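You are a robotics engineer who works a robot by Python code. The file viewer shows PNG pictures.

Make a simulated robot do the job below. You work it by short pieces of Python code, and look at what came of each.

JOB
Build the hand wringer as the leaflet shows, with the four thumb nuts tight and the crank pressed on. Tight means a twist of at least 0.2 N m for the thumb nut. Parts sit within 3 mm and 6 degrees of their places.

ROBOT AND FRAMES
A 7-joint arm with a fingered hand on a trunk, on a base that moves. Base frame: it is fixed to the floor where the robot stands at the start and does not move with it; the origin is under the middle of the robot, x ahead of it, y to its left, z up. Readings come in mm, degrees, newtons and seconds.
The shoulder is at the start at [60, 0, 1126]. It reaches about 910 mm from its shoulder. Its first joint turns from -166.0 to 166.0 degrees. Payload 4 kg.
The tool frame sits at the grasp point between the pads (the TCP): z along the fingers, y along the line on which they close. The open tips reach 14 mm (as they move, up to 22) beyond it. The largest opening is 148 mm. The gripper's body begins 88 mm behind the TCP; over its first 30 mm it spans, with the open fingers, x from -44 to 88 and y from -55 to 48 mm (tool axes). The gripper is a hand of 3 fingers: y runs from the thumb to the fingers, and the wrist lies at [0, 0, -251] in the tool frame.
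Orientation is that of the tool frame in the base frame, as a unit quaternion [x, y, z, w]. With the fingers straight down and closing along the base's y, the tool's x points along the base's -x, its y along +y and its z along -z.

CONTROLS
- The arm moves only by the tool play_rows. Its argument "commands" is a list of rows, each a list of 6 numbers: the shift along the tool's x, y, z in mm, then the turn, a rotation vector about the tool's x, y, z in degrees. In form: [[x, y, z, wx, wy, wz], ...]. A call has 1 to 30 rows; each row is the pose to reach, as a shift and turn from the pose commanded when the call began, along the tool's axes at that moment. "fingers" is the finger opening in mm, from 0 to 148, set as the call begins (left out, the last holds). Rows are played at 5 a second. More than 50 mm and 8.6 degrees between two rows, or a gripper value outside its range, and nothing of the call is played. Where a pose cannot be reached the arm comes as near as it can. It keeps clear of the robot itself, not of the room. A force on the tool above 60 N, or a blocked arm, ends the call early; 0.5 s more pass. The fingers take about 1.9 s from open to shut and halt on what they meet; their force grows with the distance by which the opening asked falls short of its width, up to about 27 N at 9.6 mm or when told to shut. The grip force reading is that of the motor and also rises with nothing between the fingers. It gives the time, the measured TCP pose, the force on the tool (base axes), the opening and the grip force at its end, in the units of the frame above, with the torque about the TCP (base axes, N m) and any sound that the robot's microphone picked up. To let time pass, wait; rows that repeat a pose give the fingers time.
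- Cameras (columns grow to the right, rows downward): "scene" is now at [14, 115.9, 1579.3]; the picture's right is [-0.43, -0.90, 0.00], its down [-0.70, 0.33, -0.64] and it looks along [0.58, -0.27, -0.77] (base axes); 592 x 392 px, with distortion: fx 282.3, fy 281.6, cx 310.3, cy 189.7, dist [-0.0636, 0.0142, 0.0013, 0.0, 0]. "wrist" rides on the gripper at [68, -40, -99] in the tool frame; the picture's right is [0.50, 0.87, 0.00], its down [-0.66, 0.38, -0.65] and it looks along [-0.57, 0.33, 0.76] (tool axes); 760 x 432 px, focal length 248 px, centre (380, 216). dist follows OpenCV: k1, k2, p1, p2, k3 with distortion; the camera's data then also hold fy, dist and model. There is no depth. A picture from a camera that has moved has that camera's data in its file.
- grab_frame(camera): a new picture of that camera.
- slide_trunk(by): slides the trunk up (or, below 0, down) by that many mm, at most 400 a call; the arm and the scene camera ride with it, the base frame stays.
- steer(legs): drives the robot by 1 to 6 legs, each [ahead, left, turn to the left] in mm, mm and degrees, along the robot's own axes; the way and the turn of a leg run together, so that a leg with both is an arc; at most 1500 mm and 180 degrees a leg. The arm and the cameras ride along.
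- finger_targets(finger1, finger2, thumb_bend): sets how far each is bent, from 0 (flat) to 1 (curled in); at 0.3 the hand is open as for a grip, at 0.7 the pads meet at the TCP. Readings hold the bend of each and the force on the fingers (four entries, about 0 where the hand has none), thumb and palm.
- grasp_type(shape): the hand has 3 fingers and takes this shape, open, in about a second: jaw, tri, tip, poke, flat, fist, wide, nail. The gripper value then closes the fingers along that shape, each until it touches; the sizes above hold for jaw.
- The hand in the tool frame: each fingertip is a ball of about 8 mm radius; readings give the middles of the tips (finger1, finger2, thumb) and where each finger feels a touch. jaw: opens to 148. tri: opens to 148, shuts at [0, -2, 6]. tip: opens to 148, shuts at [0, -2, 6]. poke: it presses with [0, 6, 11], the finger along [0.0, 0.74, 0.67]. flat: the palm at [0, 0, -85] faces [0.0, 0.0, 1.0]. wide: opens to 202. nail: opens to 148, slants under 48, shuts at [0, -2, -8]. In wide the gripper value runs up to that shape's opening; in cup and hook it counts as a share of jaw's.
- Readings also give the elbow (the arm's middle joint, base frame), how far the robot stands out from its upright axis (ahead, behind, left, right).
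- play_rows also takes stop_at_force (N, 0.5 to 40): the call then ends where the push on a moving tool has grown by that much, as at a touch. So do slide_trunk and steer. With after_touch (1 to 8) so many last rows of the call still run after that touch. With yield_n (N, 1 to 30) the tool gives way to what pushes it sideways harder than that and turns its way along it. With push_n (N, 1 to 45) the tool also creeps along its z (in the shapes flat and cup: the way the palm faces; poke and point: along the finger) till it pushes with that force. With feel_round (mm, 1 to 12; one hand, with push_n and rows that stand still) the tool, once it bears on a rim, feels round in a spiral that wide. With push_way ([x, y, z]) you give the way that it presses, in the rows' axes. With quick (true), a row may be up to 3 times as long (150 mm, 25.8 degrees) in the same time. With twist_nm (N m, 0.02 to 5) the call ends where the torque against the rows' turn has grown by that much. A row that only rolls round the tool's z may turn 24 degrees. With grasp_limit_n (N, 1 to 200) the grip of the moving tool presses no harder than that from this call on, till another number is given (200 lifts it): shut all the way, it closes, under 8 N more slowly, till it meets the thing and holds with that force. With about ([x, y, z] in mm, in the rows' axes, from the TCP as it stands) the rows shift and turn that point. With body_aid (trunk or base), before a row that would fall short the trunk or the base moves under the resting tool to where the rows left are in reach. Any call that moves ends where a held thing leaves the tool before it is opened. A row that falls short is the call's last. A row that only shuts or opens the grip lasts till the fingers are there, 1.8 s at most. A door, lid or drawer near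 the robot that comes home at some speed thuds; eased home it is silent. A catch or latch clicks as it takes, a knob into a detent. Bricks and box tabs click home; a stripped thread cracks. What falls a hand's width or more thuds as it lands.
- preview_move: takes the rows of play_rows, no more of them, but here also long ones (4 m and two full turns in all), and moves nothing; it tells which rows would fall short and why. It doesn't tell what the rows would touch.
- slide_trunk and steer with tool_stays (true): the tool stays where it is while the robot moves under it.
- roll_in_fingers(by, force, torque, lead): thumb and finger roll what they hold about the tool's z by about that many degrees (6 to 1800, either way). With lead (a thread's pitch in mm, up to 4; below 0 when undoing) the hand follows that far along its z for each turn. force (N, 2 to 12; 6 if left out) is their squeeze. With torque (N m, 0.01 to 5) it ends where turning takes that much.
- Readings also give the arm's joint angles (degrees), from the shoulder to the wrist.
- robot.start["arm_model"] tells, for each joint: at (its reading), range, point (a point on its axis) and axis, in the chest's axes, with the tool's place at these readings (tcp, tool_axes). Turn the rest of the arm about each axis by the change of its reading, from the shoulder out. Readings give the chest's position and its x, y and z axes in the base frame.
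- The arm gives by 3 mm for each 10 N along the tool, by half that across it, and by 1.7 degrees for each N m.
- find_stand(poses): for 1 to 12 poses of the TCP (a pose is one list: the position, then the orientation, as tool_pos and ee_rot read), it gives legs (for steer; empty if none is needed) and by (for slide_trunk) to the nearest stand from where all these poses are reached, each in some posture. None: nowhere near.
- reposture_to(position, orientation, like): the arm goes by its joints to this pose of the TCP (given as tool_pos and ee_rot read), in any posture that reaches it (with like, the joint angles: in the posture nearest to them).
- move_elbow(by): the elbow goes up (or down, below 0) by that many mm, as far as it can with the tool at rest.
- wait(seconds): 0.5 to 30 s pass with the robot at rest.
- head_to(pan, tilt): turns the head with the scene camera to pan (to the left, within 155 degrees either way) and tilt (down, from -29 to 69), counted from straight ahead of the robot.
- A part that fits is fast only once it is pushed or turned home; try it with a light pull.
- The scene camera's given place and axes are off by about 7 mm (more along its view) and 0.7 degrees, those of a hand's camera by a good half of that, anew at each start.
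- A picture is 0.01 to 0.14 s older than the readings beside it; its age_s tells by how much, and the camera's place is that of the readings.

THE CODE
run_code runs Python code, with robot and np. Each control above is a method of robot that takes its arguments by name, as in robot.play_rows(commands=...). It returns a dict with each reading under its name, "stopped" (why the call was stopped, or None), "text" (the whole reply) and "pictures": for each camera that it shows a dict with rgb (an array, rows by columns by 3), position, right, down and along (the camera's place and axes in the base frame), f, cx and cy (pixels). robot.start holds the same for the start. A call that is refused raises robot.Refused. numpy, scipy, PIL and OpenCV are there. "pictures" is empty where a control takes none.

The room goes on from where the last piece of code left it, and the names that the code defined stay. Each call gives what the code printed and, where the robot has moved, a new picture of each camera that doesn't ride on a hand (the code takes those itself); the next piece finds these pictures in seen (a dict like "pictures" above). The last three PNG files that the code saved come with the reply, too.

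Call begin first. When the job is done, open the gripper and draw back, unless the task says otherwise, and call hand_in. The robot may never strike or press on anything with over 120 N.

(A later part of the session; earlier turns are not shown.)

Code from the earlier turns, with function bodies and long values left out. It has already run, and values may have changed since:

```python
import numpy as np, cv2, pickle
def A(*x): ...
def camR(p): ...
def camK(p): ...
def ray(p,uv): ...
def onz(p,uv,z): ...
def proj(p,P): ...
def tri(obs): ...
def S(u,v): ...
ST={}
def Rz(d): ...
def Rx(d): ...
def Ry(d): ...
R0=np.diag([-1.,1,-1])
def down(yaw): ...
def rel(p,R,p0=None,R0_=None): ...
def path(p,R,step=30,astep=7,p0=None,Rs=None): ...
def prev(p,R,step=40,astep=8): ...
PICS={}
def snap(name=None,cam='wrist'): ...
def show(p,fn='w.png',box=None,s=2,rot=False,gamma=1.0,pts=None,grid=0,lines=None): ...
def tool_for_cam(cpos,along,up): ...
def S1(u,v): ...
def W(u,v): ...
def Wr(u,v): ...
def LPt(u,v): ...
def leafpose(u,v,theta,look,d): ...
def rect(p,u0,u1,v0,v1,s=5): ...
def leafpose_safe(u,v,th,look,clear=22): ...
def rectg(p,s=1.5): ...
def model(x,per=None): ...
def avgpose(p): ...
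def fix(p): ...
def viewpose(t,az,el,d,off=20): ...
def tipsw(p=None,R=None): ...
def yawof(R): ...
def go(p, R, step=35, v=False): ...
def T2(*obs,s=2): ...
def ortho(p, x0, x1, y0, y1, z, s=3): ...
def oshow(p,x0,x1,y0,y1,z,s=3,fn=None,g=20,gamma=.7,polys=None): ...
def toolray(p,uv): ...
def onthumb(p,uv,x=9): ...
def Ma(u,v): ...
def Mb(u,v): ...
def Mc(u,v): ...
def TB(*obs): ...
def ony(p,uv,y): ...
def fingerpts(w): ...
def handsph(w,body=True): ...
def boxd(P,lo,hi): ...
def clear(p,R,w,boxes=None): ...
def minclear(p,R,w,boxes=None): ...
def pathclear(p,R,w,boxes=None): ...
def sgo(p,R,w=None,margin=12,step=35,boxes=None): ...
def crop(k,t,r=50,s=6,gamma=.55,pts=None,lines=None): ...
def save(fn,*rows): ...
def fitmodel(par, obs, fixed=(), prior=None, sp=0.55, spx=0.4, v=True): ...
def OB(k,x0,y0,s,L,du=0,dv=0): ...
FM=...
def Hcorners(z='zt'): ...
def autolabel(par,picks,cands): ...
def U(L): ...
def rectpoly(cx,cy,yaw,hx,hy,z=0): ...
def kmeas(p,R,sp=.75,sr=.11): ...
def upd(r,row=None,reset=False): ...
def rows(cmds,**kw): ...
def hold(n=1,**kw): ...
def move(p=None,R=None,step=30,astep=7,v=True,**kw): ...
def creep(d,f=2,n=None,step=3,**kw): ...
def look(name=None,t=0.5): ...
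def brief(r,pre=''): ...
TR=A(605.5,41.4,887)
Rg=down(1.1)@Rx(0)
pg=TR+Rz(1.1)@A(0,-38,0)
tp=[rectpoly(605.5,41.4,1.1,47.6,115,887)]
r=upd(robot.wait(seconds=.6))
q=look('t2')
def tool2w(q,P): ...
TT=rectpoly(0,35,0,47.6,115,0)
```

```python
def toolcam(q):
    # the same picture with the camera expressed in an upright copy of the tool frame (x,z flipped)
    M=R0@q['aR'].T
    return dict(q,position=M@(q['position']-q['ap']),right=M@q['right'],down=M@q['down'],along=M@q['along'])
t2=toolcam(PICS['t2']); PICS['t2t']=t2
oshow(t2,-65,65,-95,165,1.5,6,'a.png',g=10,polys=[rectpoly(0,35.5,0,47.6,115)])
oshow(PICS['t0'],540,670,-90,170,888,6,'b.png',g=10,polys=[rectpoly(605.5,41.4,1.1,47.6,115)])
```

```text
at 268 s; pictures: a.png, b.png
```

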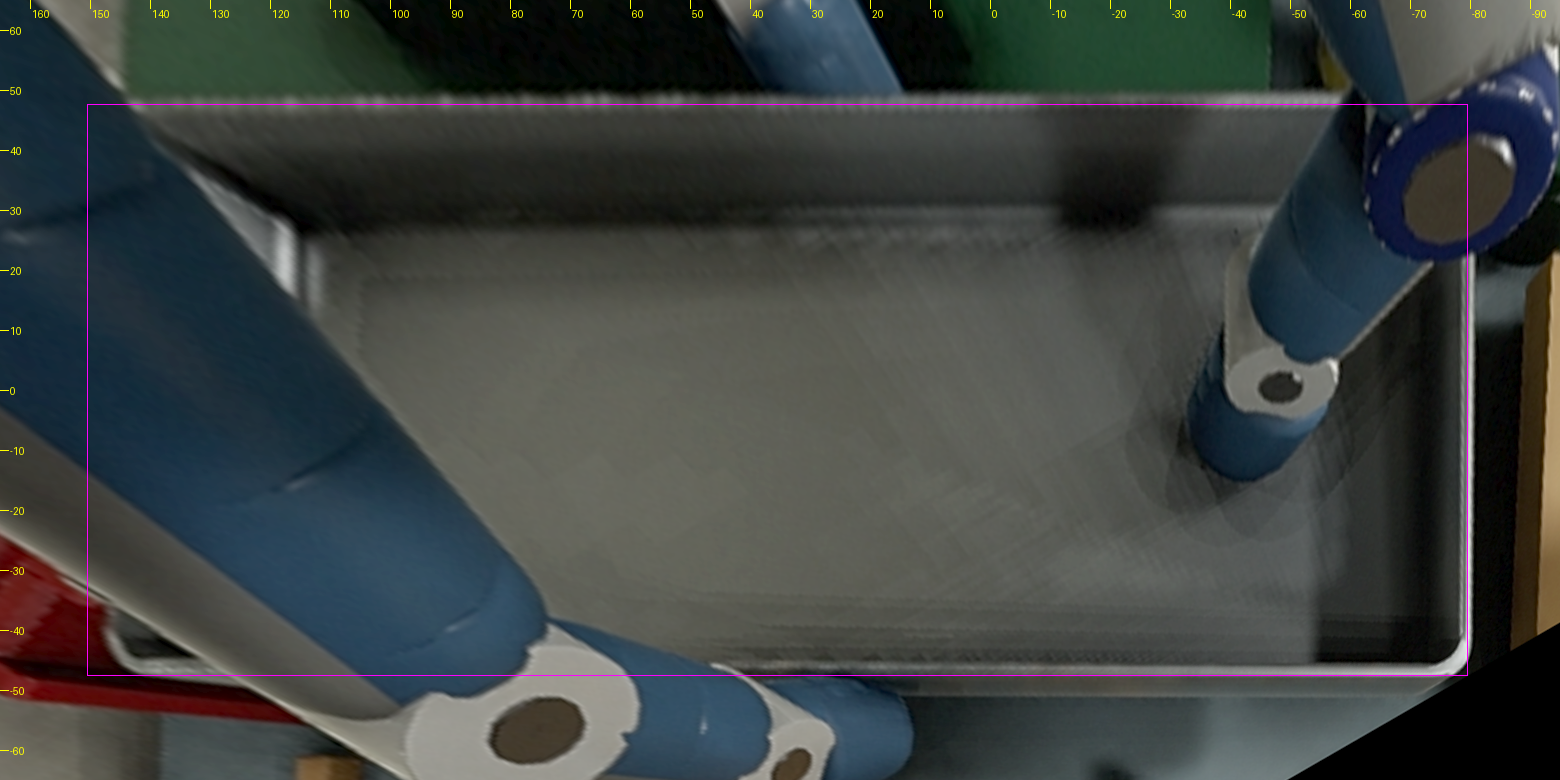

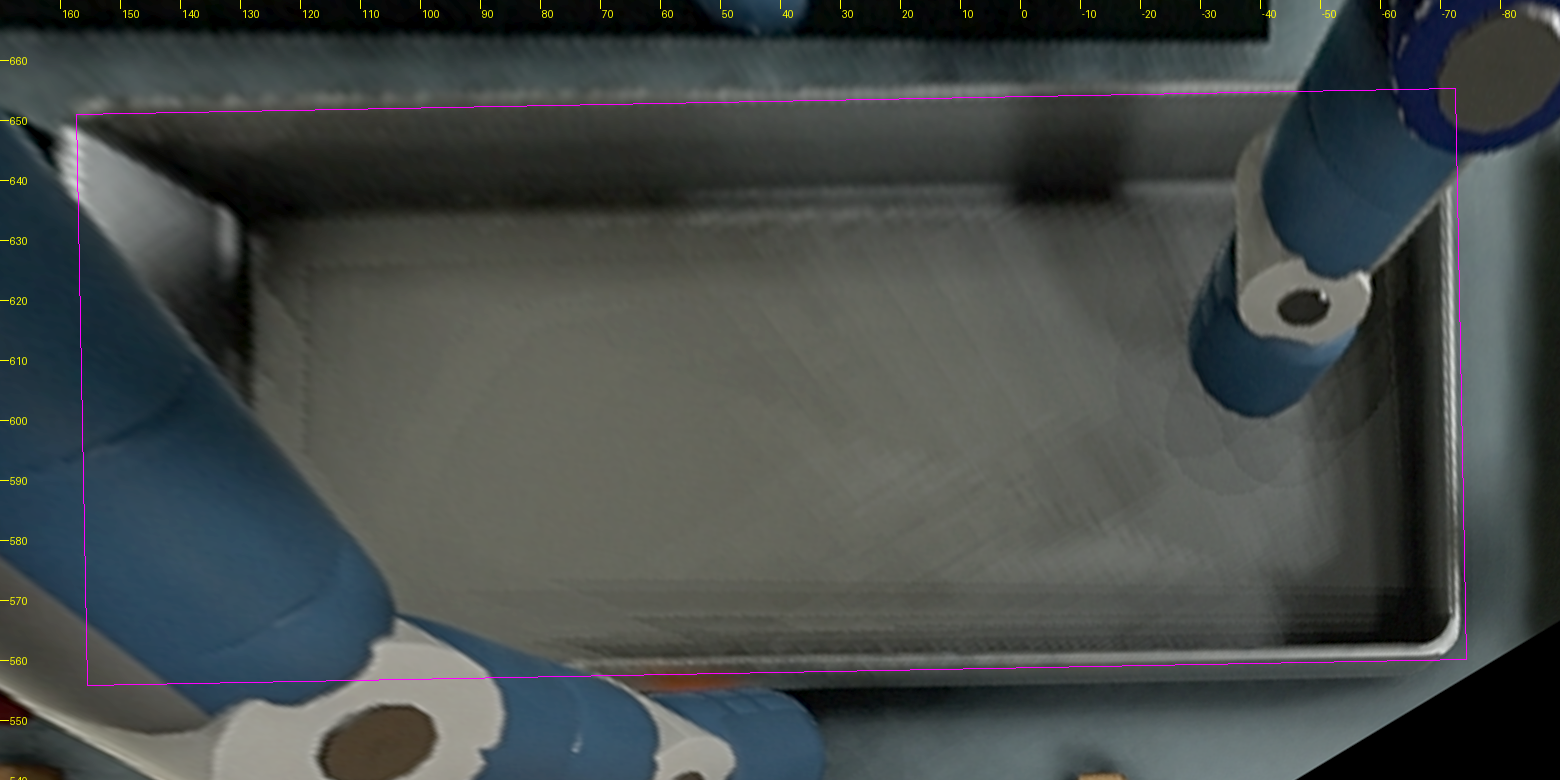

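```python
def Fw(x,y,z): return Rz(FM['yaw'])@A(x,y,0)+[FM['cx'],FM['cy'],z]
FY=FM['yaw']
move(ST['p']+A(0,0,175),step=15,v=False)
move(Fw(-0.4,-34.3,1102),down(FY-0.1),step=20,v=False)
move(Fw(-0.4,-34.3,1052),step=10); q=look('t3')
def frame_lines():
    d=FM; L=[]
    for a in (1,-1):
        for b in (1,-1):
            L.append([Fw(a*x,b*y,d['zt']) for x,y in [(d['xo'],d['yi']),(d['xo'],d['yo']),(d['xc'],d['yo']),(d['xc'],d['yi']),(d['xo'],d['yi'])]])
            L.append([Fw(a*d['sx'],b*d['sy'],z) for z in (d['zt'],d['zst'])]); L.append([Fw(a*d['px'],b*d['py'],z) for z in (d['zb'],d['zp'])])
    L.append(rectpoly(d['cx'],d['cy'],d['yaw'],d['bx'],d['by'],d['zb']))
    return L
show(q,'a.png',gamma=.7,lines=[proj(q,L) for L in frame_lines()])
```

```text
est [ 588.5 -384.7 1051.3] meas [ 588.9 -384.9 1051. ] yaw -1.1 z [0.001, 0.0, -1.0] F [-1.1  0.4 -1.8] T [-0.08, 0.01, 0.0] w 70.5 gf 6.8 ff [6.8, 6.9] [0.2, 0.1]
     touch: [[48.2, 28.2, 6.3], [-47.2, 27.7, 6.7], -]
at 278 s; pictures: scene, a.png
```

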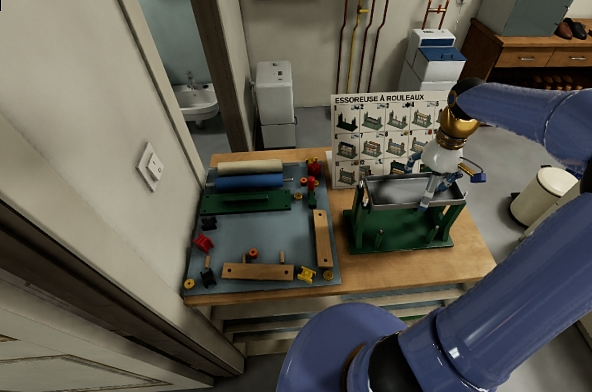

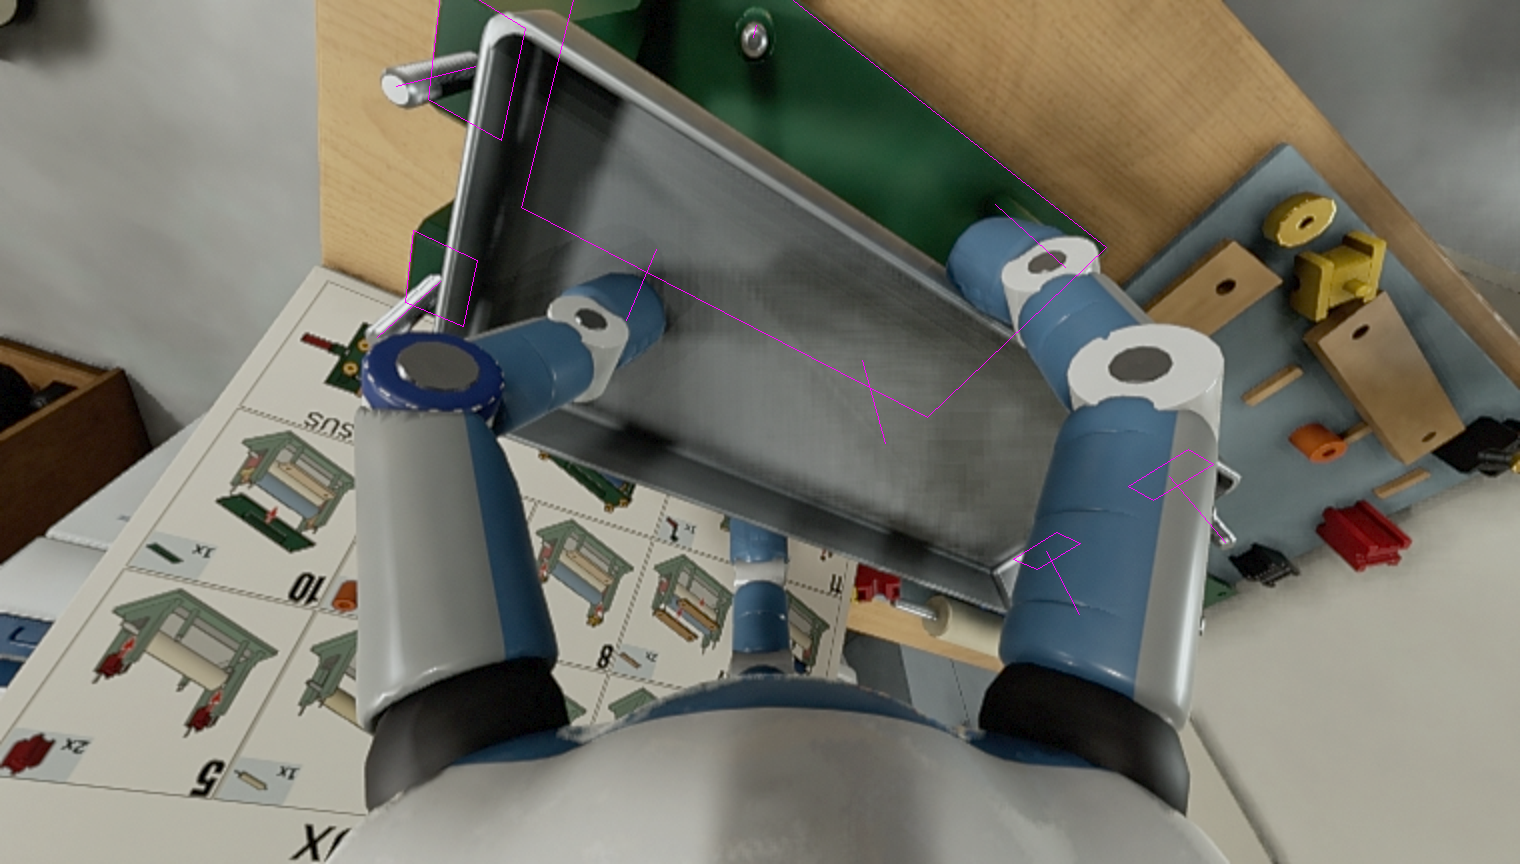

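```python
def creepto(p,R=None,f=2,step=3,**kw):
    R=ST['R'].copy() if R is None else R
    P=path(np.array(p,float),R,step,3)
    while P:
        ch,P=P[:30],P[30:]
        r=rows([rel(a,b) for a,b in ch],stop_at_force=f,**kw)
        if r['stopped']: break
    return r
r=creepto(Fw(-0.4,-34.3,1025),down(FY-.1),2,1.5); brief(r)
if not r['stopped']:
    q=look('t4')
    r=creepto(Fw(-0.4,-34.3,900),down(FY-.1),2.5,4); brief(r)
q=look('t5'); show(q,'a.png',gamma=.7,lines=[proj(q,L) for L in frame_lines()])
```

```text
est [ 587.  -384.9 1024.3] meas [ 586.8 -385.9 1023.5] yaw -1.1 z [0.001, 0.0, -1.0] F [ 0.2 -0.1 -1.9] T [-0.05, -0.01, -0.01] w 70.5 gf 7.1 ff [6.8, 6.8] [0.2, 0.0]
     touch: [[48.2, 27.3, 7.3], [-47.9, 28.7, 6.4], -]
 est [ 587.1 -383.8  900.1] meas [ 587.1 -383.   900.3] yaw -1.1 z [0.001, 0.0, -1.0] F [-0.4  0.7 -2. ] T [-0.06, 0.04, 0.01] w 70.5 gf 6.8 ff [6.8, 6.7] [0.2, 0.1]
     touch: [[48.0, 27.3, 7.2], [-47.9, 27.6, 6.1], -]
at 290 s; pictures: scene, a.png
```

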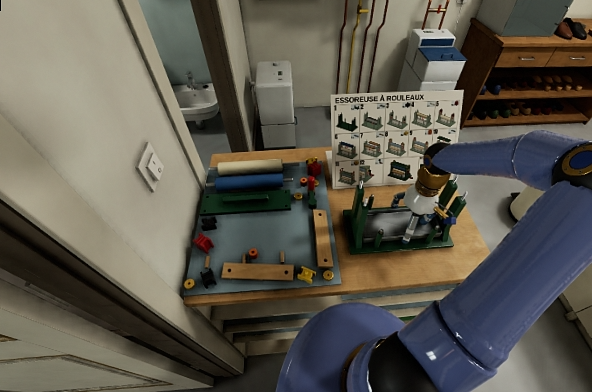

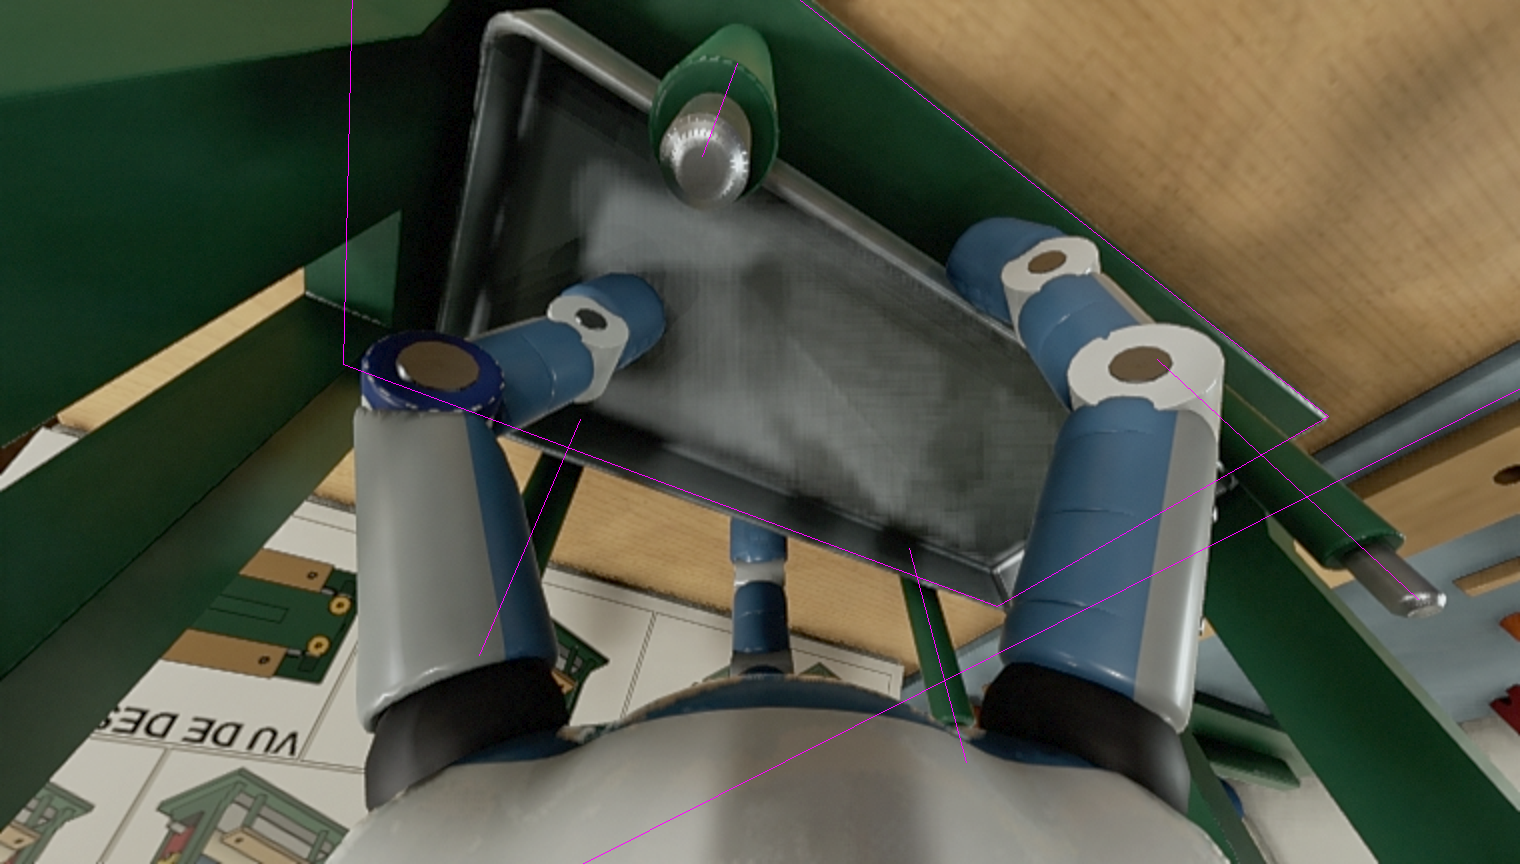

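```python
r=creepto(Fw(-0.4,-34.3,885),down(FY-.1),2.5,1); brief(r)
r=upd(robot.wait(seconds=.5)); brief(r)
r=upd(robot.finger_targets(finger1=0.37,finger2=0.37)); brief(r); print(r['fingertips'])
r=creepto(ST['p']+A(0,0,40),f=3,step=4); brief(r)
move(Fw(0,-34,1110),step=25)
p,R=viewpose(Fw(0,0,900),0,80,330); sgo(p,R,100); q=look('t6')
oshow(q,500,680,-510,-190,893,4.5,'a.png',polys=[rectpoly(FM['cx'],FM['cy'],FY,47.6,115)])
```

```text
est [ 587.9 -384.6  894.8] meas [ 587.9 -384.6  894.8] yaw -0.9 z [0.0, 0.002, -1.0] F [ 0.4 -0.2 -0.5] T [-0.03, 0.03, -0.03] w 70.3 gf 7.3 ff [7.2, 7.2] [0.0, 0.0]
     touch: [[47.2, 27.3, 7.4], [-49.2, 27.5, 6.9], -] | stopped in row 8: the force on the tool changed by as much as was asked; the commanded pose now lies on the row's line, as far along as the tool got
 est [ 587.9 -384.6  894.8] meas [ 587.9 -384.6  894.9] yaw -0.9 z [0.0, 0.002, -1.0] F [-0.1 -0.1 -1.3] T [-0.01, 0.01, 0.01] w 70.3 gf 7.0 ff [7.2, 7.2] [0.1, 0.0]
     touch: [[47.4, 27.1, 6.8], [-48.8, 28.2, 7.3], -]
 est [ 587.9 -384.6  895. ] meas [ 587.9 -384.6  895.2] yaw -0.9 z [0.001, 0.002, -1.0] F [ 0.2  0.  -0.3] T [0.02, 0.0, 0.0] w 79.7 gf 0.1 ff [0.0, 0.0] [0.0, 0.0]
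[[60.2, 34.3, 6.2], [-60.9, 35.1, 6.2], [0.4, -39.2, 5.9]]
 est [ 587.3 -384.7  935.1] meas [ 586.2 -384.9  935.3] yaw -0.9 z [0.001, 0.003, -1.0] F [-1.2 -0.6 -0.5] T [-0.01, 0.01, 0.01] w 79.7 gf 0.0 ff [0.0, 0.0] [0.1, 0.0]
 est [ 587.  -383.7 1110.1] meas [ 586.3 -383.5 1110.3] yaw -1.0 z [-0.0, 0.003, -1.0] F [ 0.7  0.  -0.1] T [0.02, -0.02, -0.01] w 79.7 gf 0.0 ff [0.0, 0.0] [0.1, 0.0]
at 300 s; pictures: scene, a.png
```

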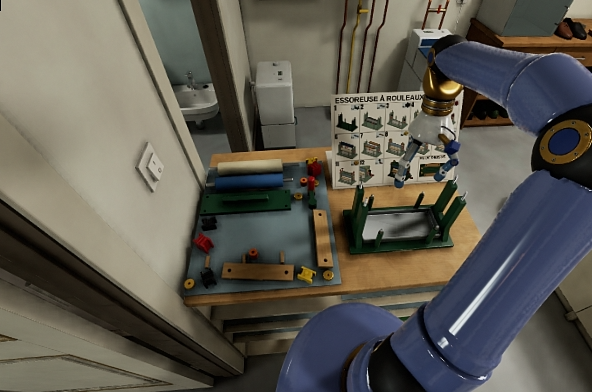

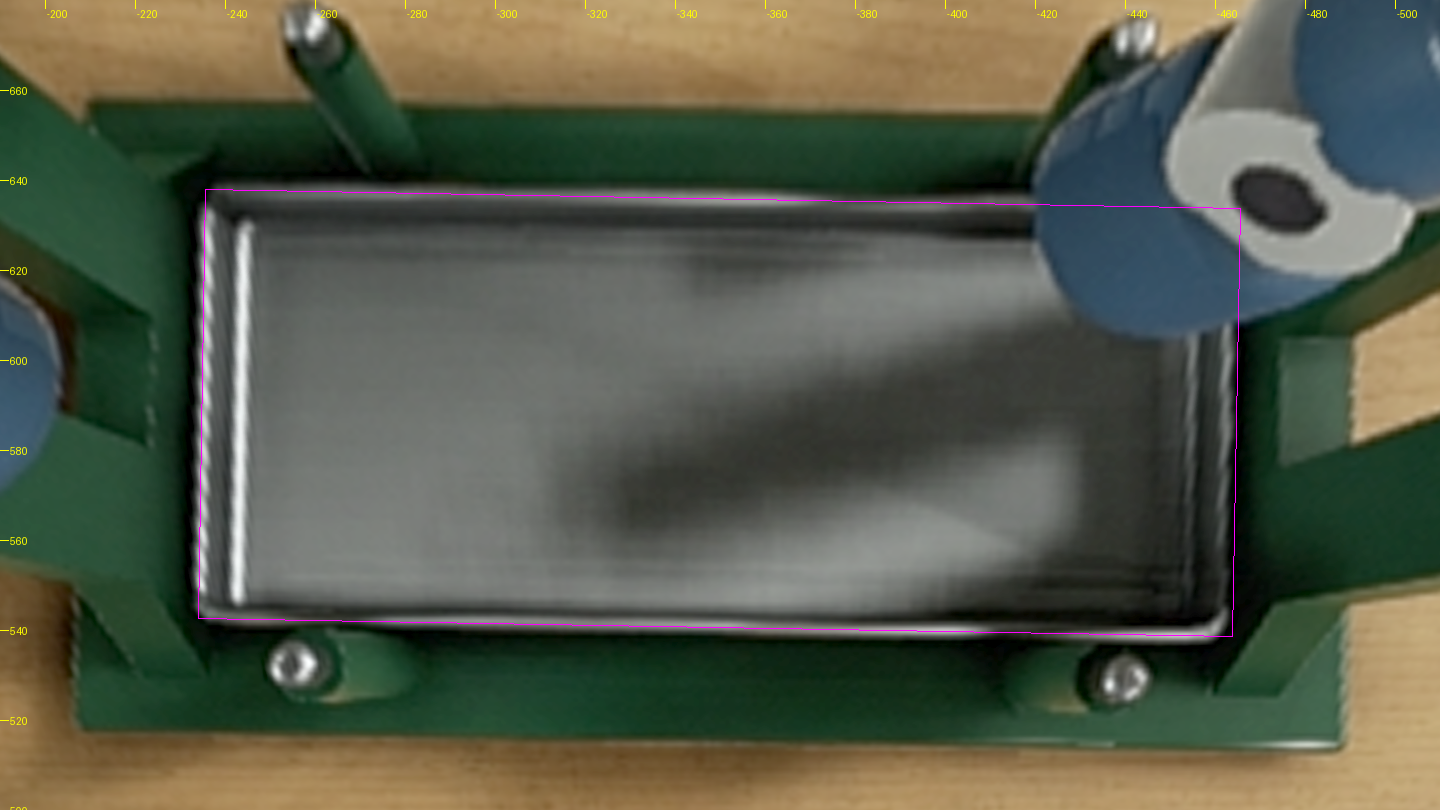

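```python
move([600,-100,1120],down(0),fingers=60,v=False); move([620,80,1060],down(20),v=False)
for nm,t,az,el,d,off in [('k3',[645,203,885],110,62,205,32),('k4',[645,203,885],35,55,205,30),('k5',[575,203,895],100,62,205,32),('k6',[475,180,885],100,68,190,32),('k7',[475,180,885],20,62,195,30)]:
    p,R=viewpose(t,az,el,d,off); print(nm,p,minclear(p,R,60),prev(p,R)[:40])
```

```text
k3 [640.8 213.8 998. ] (-6.3, 'wall') every row is in reach
fingertips at the 
k4 [641.4 200.8 994.6] (13.8, 'switch') every row is in reach
fingertips at the 
k5 [ 572.7  214.4 1008. ] (-8.9, 'wall') every row is in reach
fingertips at the 
k6 [469.7 208.5 982.3] (-9.0, 'wall') every row is in reach
fingertips at the 
k7 [487.9 185.  985.5] (15.1, 'trimN') every row is in reach
fingertips at the
at 304 s; pictures: scene
```

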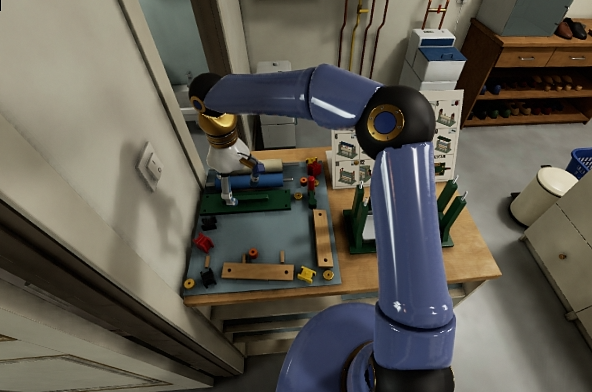

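```python
for nm,t,az,el,d,off in [('k4',[640,160,885],20,62,195,32),('k7',[478,145,885],15,66,185,32),('k6',[478,140,885],-190,66,190,32),('k3',[610,150,885],-190,62,205,32)]:
    p,R=viewpose(t,az,el,d,off)
    if nm=='k6': sgo([480,80,1010],down(-20)); sgo([480,80,1010],down(-120)); sgo([480,80,1010],down(-210))
    sgo(p,R); look(nm)
save('a.png',[crop('k4',[645,203,882],45,6,.4),crop('k3',[645,203,882],45,6,.4),crop('k2',[645,203,882],45,6,.4)],[crop('k7',[475,180,882],45,6,.4),crop('k6',[475,180,882],45,6,.4),crop('k0',[475,180,882],45,6,.4)])
save('b.png',[crop('k3',[575,203,892],50,6),crop('k7',[575,203,892],50,6),crop('k1',[575,203,892],50,6)])
```

```text
k4 origin 387 39 s 6
k3 origin 246 -31 s 6
k2 origin 335 46 s 6
k7 origin 388 23 s 6
k6 origin 283 26 s 6
k0 origin 343 42 s 6
k3 origin 278 65 s 6
k7 origin 362 129 s 6
k1 origin 331 42 s 6
at 319 s; pictures: scene, a.png, b.png
```

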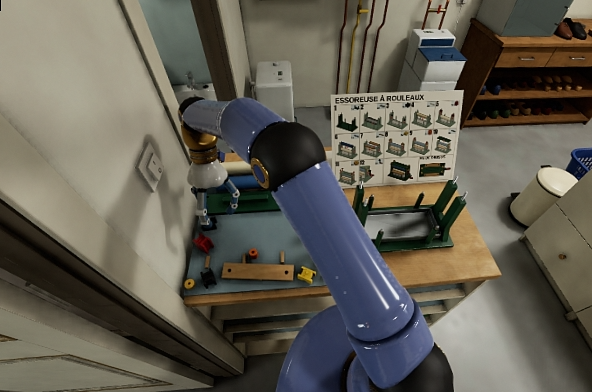

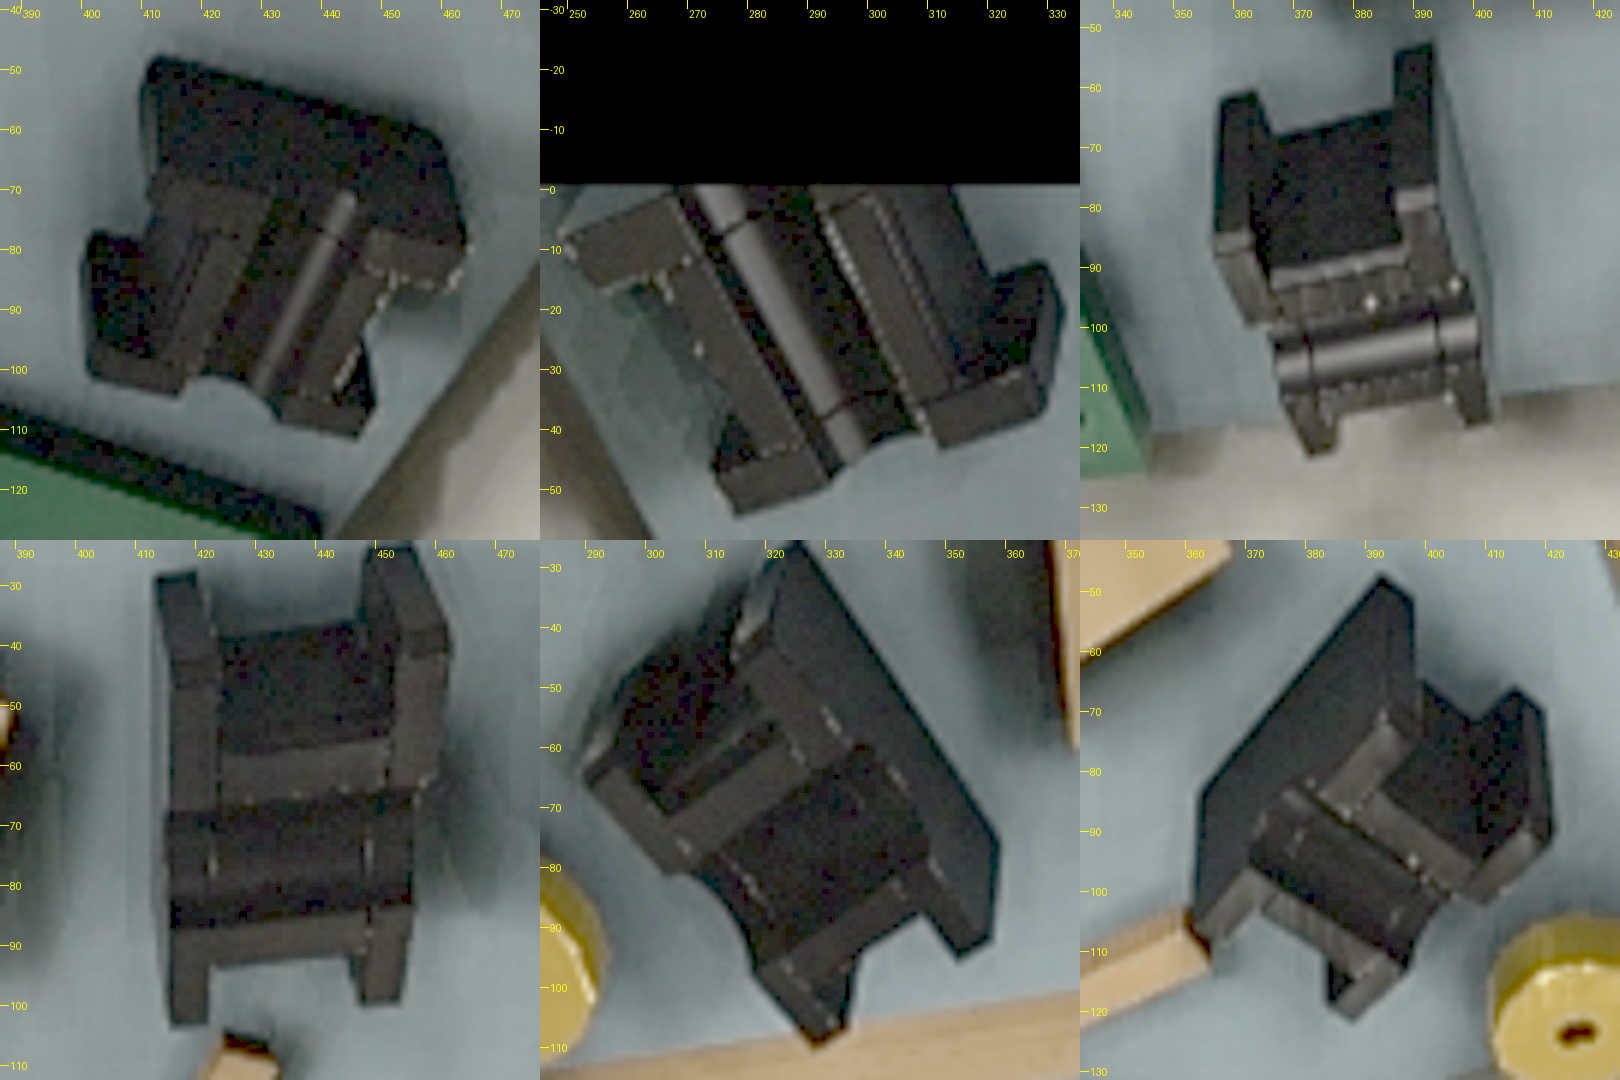

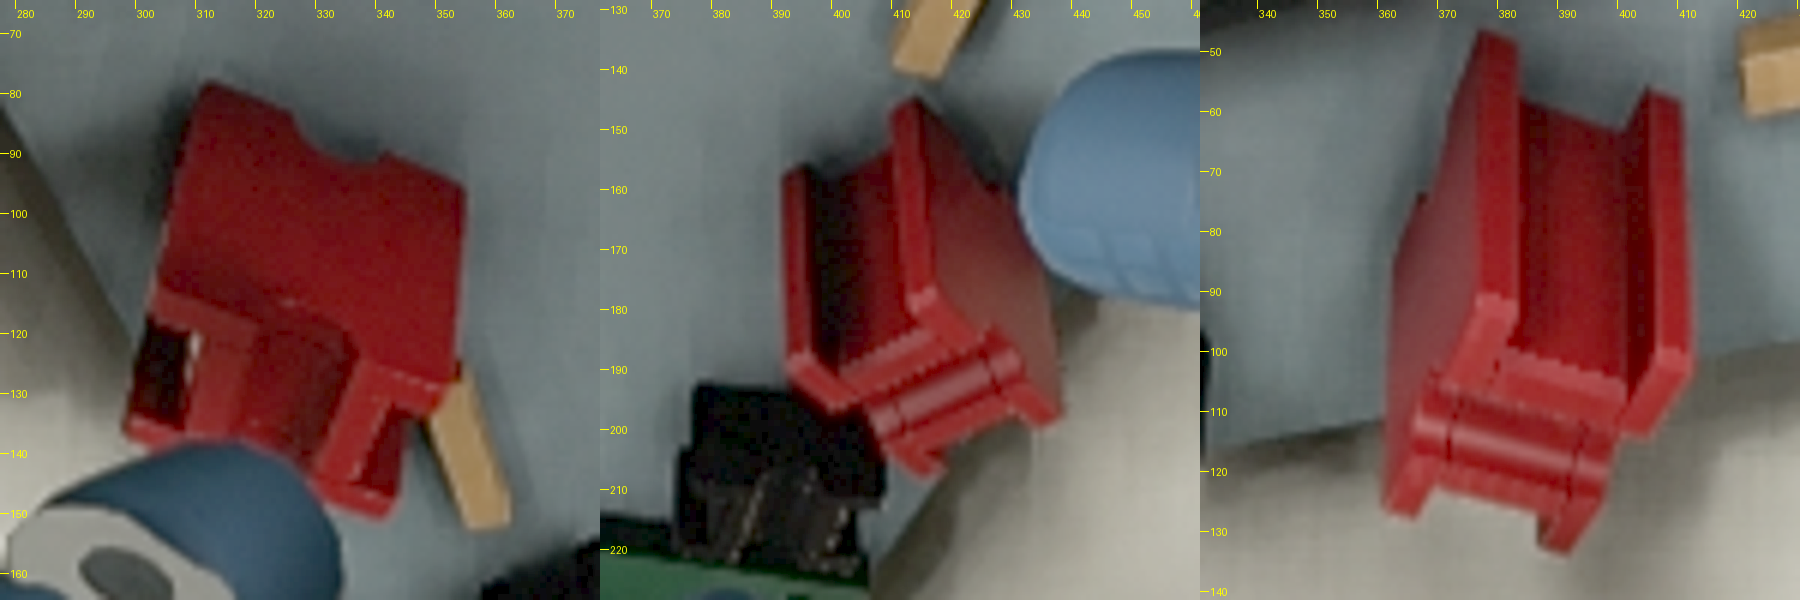

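```python
TOPC=[f'{a}L,{b}{c},zt' for a in '+-' for b in '+-' for c in 'Tt']
def blocklines(b,h=None):
    L,T,t,c=b['L'],b['T'],b['t'],b.get('c',12.3)
    H=[(L,T),(L,t),(c,t),(c,-t),(L,-t),(L,-T),(-L,-T),(-L,-t),(-c,-t),(-c,t),(-L,t),(-L,T),(L,T)]
    W_=lambda x,y,z: Rz(b['yaw'])@A(x,y,0)+[b['cx'],b['cy'],z]
    out=[[W_(x,y,b['zt']) for x,y in H]]
    if h: out+=[[W_(a*L,s*T,b['zt']),W_(a*L,s*T,b['zt']-h)] for a in (1,-1) for s in (1,-1)]
    return out
def fitblock(par,picks,**kw):
    best=None
    for z in np.arange(par['zt']-8,par['zt']+9,4):
        P=np.array([onz(PICS[k],uv,z) for k,_,uv in picks])
        for yw in range(0,180,10):
            p=dict(par,cx=P[:,0].mean(),cy=P[:,1].mean(),zt=z,yaw=yw)
            C=np.array([Rz(yw)@np.array(eval(e,{},p),float)+[p['cx'],p['cy'],0] for e in TOPC])
            e=np.linalg.norm(P[:,None]-C[None],axis=2).min(1).mean()
            if best is None or e<best[0]: best=(e,p)
    p=best[1]
    for i in range(2): p=fitmodel(p,autolabel(p,picks,TOPC),fixed=('L','T','t','c'),v=False)
    return fitmodel(p,autolabel(p,picks,TOPC),fixed=('c',)+tuple(kw.get('fixed',())))
b0=dict(cx=0,cy=0,yaw=0,L=19,T=13.8,t=8.8,c=12.3,zt=892)
pk=OB('k4',387,39,6,U([(88,377),(357,437),(375,403),(445,291),(467,245),(156,176)]))+OB('k3',246,-31,6,U([(735,517),(712,467),(940,452),(1040,415),(560,237),(587,294)]),540)+OB('k2',335,46,6,U([(1217,248),(1252,246),(1397,208),(1437,205),(1310,458),(1337,453),(1468,428),(1492,424)]),1080)
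BK2=fitblock(b0,pk)
pk=OB('k7',388,23,6,U([(173,1028),(208,1025),(362,1007),(399,1005),(172,684),(216,681),(400,658),(447,654)]),0,540)+OB('k6',283,26,6,U([(815,1050),(850,1028),(958,962),(992,940),(582,778),(614,757),(735,670),(770,650)]),540,540)+OB('k0',343,42,6,U([(1350,1022),(1328,1003),(1213,957),(1190,935),(1553,850),(1520,833),(1385,724),(1410,742)]),1080,540)
BK1=fitblock(b0,pk)
pk=OB('k3',278,65,6,U([(123,428),(385,520),(397,487),(430,415),(447,383),(155,290)]))+OB('k7',362,129,6,U([(790,365),(812,358),(910,308),(935,298),(925,478),(945,468),(1045,428),(1062,418)]),600)+OB('k1',331,42,6,U([(1474,312),(1510,315),(1652,368),(1688,372),(1383,512),(1415,520),(1540,550),(1570,556)]),1200)
RD1=fitblock(dict(b0,zt=910),pk)
save('a.png',[crop('k4',[645,203,882],45,6,.4,lines=blocklines(BK2,BK2['zt']-866)),crop('k6',[475,180,882],45,6,.4,lines=blocklines(BK1,BK1['zt']-866)),crop('k1',[575,203,892],45,6,lines=blocklines(RD1,RD1['zt']-866))])
```

```text
{'cx': 643.76, 'cy': 201.86, 'yaw': 95.56, 'L': 18.79, 'T': 13.59, 't': 8.94, 'c': 12.3, 'zt': 893.35}
px err [ 0.8  0.1  0.7  1.6  0.1  4.6  0.6  1.7 16.5  1.3  0.4  1.4  0.7  0.4  0.5  0.5  0.5  0.3  1.   0.6]
pic shifts {'k2': [0.4, -0.4, -0.2], 'k3': [-0.4, -0.6, -0.1], 'k4': [0.0, 1.4, 0.3]}
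{'cx': 474.73, 'cy': 181.17, 'yaw': 21.86, 'L': 18.82, 'T': 13.49, 't': 8.97, 'c': 12.3, 'zt': 893.15}
px err [0.3 0.3 0.5 0.1 0.4 0.3 0.3 0.6 0.2 1.3 0.2 0.9 1.2 0.7 1.1 2.1 0.8 1.5 1.8 0.6 1.  0.6 0.6 0.6]
pic shifts {'k0': [0.1, -0.6, -0.7], 'k6': [-0.3, 0.2, 0.1], 'k7': [0.2, 0.3, 0.5]}
{'cx': 573.38, 'cy': 205.28, 'yaw': 55.15, 'L': 19.09, 'T': 13.54, 't': 9.12, 'c': 12.3, 'zt': 911.98}
px err [1.1 0.5 1.8 1.1 0.7 0.9 0.9 0.2 0.1 0.5 0.1 0.2 0.8 0.4 0.4 0.8 1.2 0.4 0.5 0.2 0.3 0.6]
pic shifts {'k1': [0.3, -0.6, -0.6], 'k3': [-0.3, 0.1, 0.3], 'k7': [0.0, 0.4, 0.2]}
k4 origin 387 39 s 6
k6 origin 283 26 s 6
k1 origin 336 47 s 6
at 319 s; pictures: a.png
```

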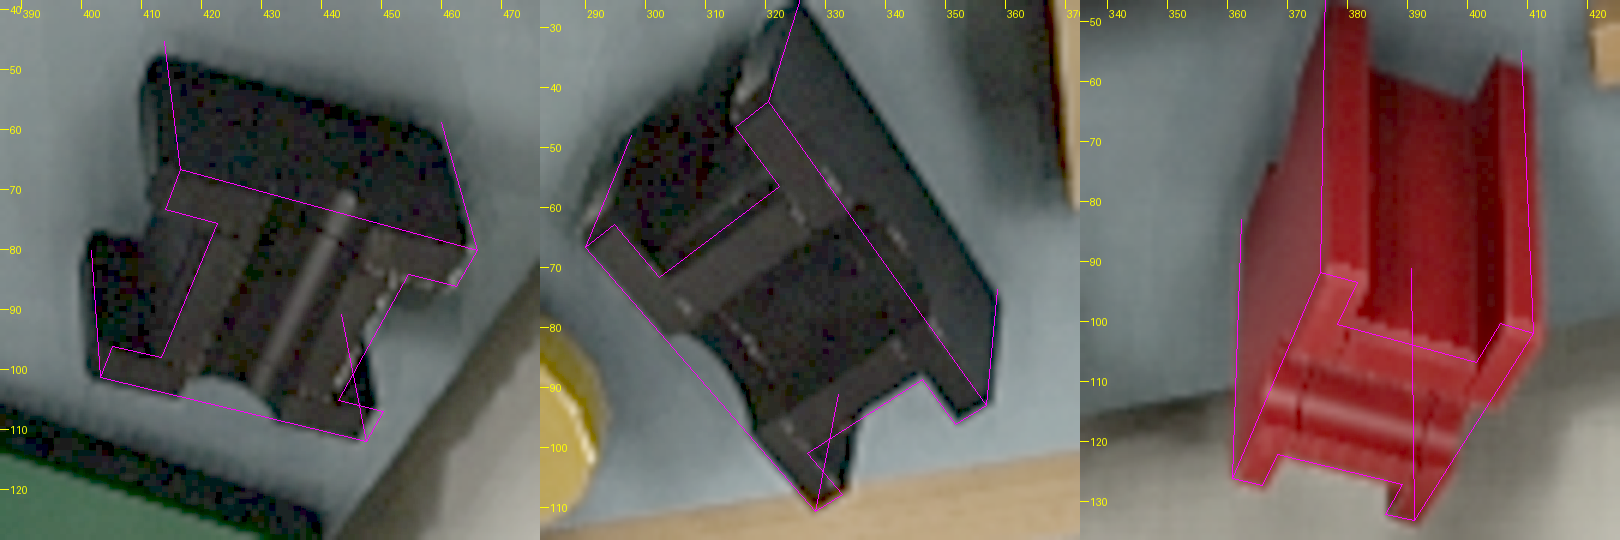

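```python
X,e=TB(('k0',343,42,6,1575-1080,1032-540),('m4',0,0,2,1038,347),('m1',0,0,2,31,35)); print(X,e)
def circ(c,r,z=None,n=33): return [A(c[0]+r*np.cos(a),c[1]+r*np.sin(a),c[2] if z is None else z) for a in np.linspace(0,2*np.pi,n)]
save('a.png',[crop(k,X,45,6,.55,lines=[circ(X,13)]) for k in ('k7','k6','k0')])
print(TB(('y1',420,86,6,169,250),('y0',307,138,6,899-540,187),('pL2',455,38,6,1280-1080,447)))
```

```text
[463.4 228.6 883.4] [0.3 0.5 0.5]
k7 origin 460 26 s 6
k6 origin 228 53 s 6
k0 origin 379 78 s 6
(array([ 455.5, -127.6,  883.8]), array([0.5, 0.5, 0.3]))
at 319 s; pictures: a.png
```

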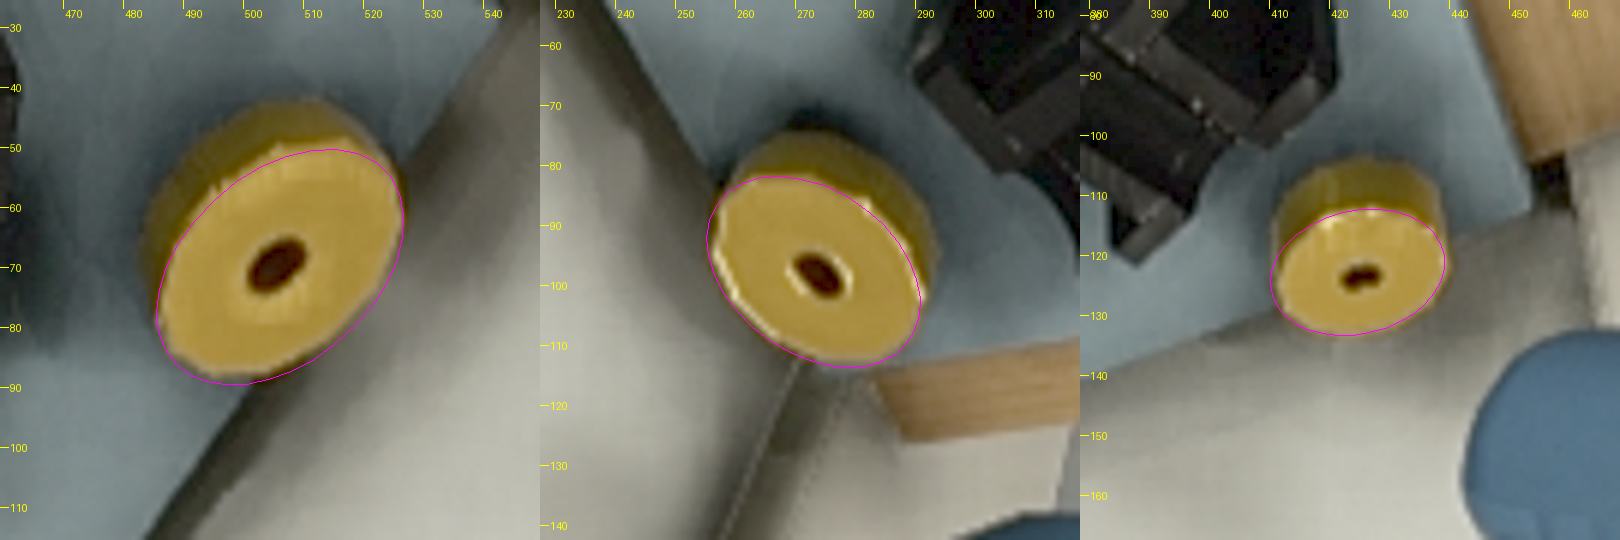

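```python
print('board corner',onz(PICS['k0'],(343+(1228-1080)/6-.5,42+(557-540)/6-.5),880),onz(PICS['m4'],(941/2,247/2),880),onz(PICS['m4'],(1017/2,219/2),880))
def bend(r): return float(0.3+(82-r)/185)
def fshape(r1,r2,rt): return upd(robot.finger_targets(finger1=bend(r1),finger2=bend(r2),thumb_bend=bend(rt)))
def wof(r): return 2*(r-8)
def blockgrasp(b,flip,depth,rf=17,tilt=0):
    yw=b['yaw']+flip; R=down(yw)@Ry(tilt); off=rf/2-8-13.6
    c=A(b['cx'],b['cy'],b['zt']+1-depth)
    return c-R@A(0,off,6),R
pg,Rg=blockgrasp(BK1,0,12); print(pg,clear(pg,Rg,[wof(24),wof(24),wof(38)]))
sgo([560,90,1020],down(-120)); sgo([500,100,1020],down(0))
r=fshape(24,24,38); print(r['fingertips'])
sgo(pg+A(0,-20,80),Rg,[32,32,60]); sgo(pg+A(0,0,32),Rg,[32,32,60],margin=8,step=10); q=look('g0'); brief(ST['r'])
def tipcirc(p,R): return [circ(t,8) for t in tipsw(p,R)]
show(q,'a.png',box=(250,60,520,280),s=6,gamma=.5,lines=[proj(q,L) for L in blocklines(BK1,25)+tipcirc(pg,Rg)])
```

```text
board corner [472.5 145.5 880. ] [511.5 147.8 880. ] [474.2 145.8 880. ]
[469.9 193.3 888.2] {'wall': 13.0, 'trimN': 14.8, 'trimF': 281.7, 'switch': 70.3, 'table': 13.2, 'leaflet': 401.9, 'leafback': 401.2, 'frameL': 326.9, 'frameR': 570.2}
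[[22.7, 12.0, 6.9], [-21.8, 12.8, 5.9], [0.0, -38.4, 5.7]]
 est [469.4 193.9 919.6] meas [470.  194.  919.7] yaw 21.8 z [-0.003, 0.003, -1.0] F [ 0.   0.3 -0.1] T [0.01, -0.01, 0.0] w 41.1 gf 0.1 ff [0.0, 0.1] [0.1, 0.0]
at 330 s; pictures: scene, a.png
```

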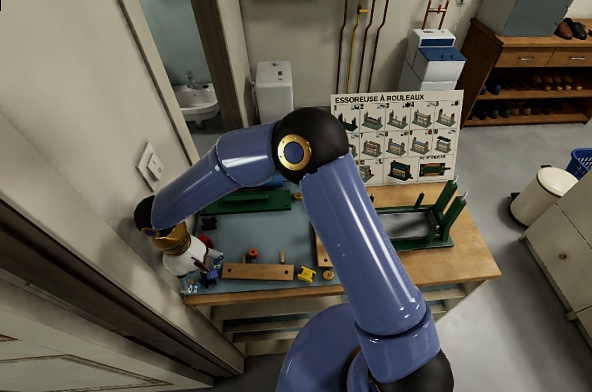

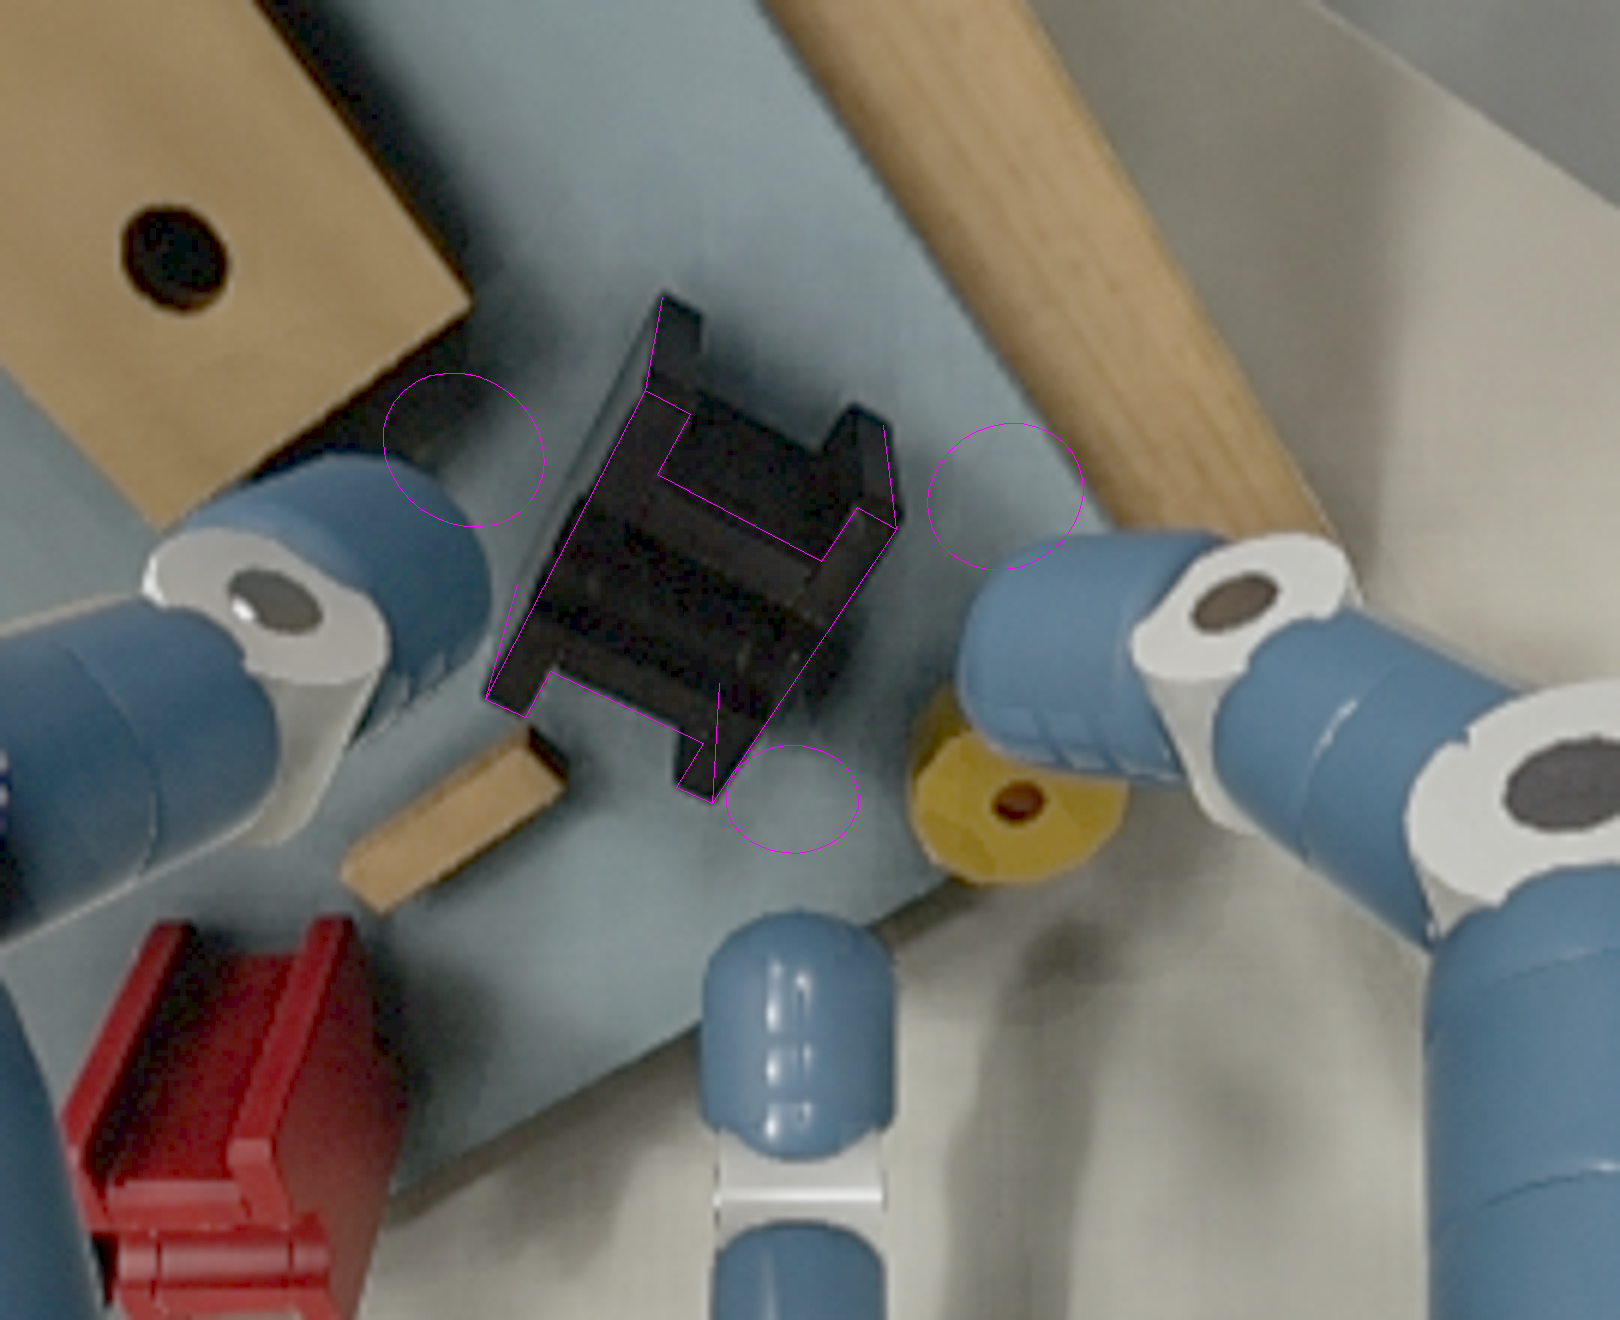

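```python
r=creepto(pg,Rg,2,2); brief(r)
assert not r['stopped']
r=fshape(10,10,28); brief(r); print(r['fingertips'],r['bend'])
r=upd(robot.wait(seconds=.6)); brief(r); print(r['fingertips'],r['bend'])
q=look('g1')
show(q,'a.png',box=(250,60,520,280),s=6,gamma=.5,lines=[proj(q,L) for L in blocklines(BK1,25)])
```

```text
est [470.  193.2 888.5] meas [470.6 192.8 889.9] yaw 21.8 z [-0.001, 0.001, -1.0] F [0.8 1.1 0.2] T [0.03, 0.0, 0.05] w 41.1 gf 0.0 ff [0.0, 0.1] [0.0, 0.1]
 est [470.  193.2 888.5] meas [470.1 193.  890.6] yaw 21.8 z [-0.001, 0.001, -1.0] F [ 0.  -0.1  1. ] T [-0.03, 0.0, -0.01] w 26.3 gf 9.6 ff [4.8, 4.7] [9.8, 0.1]
     touch: [[14.1, 3.6, 9.2], [-13.8, 4.1, 8.7], [-0.5, -23.9, 7.3]]
[[12.8, 9.5, 8.8], [-13.7, 9.7, 9.0], [-0.2, -29.1, 7.2]] [0.64, 0.64, 0.6]
 est [470.  193.2 888.5] meas [470.  193.  890.7] yaw 21.8 z [-0.001, 0.001, -1.0] F [ 0.1 -0.9  2.4] T [-0.01, -0.01, 0.01] w 26.2 gf 10.2 ff [4.9, 5.1] [10.7, 0.0]
     touch: [[13.4, 5.1, 8.1], [-14.3, 5.3, 8.9], [-0.5, -22.5, 6.2]]
[[13.3, 11.4, 9.1], [-13.9, 11.1, 8.7], [0.0, -28.1, 5.2]] [0.64, 0.64, 0.59]
at 336 s; pictures: scene, a.png
```

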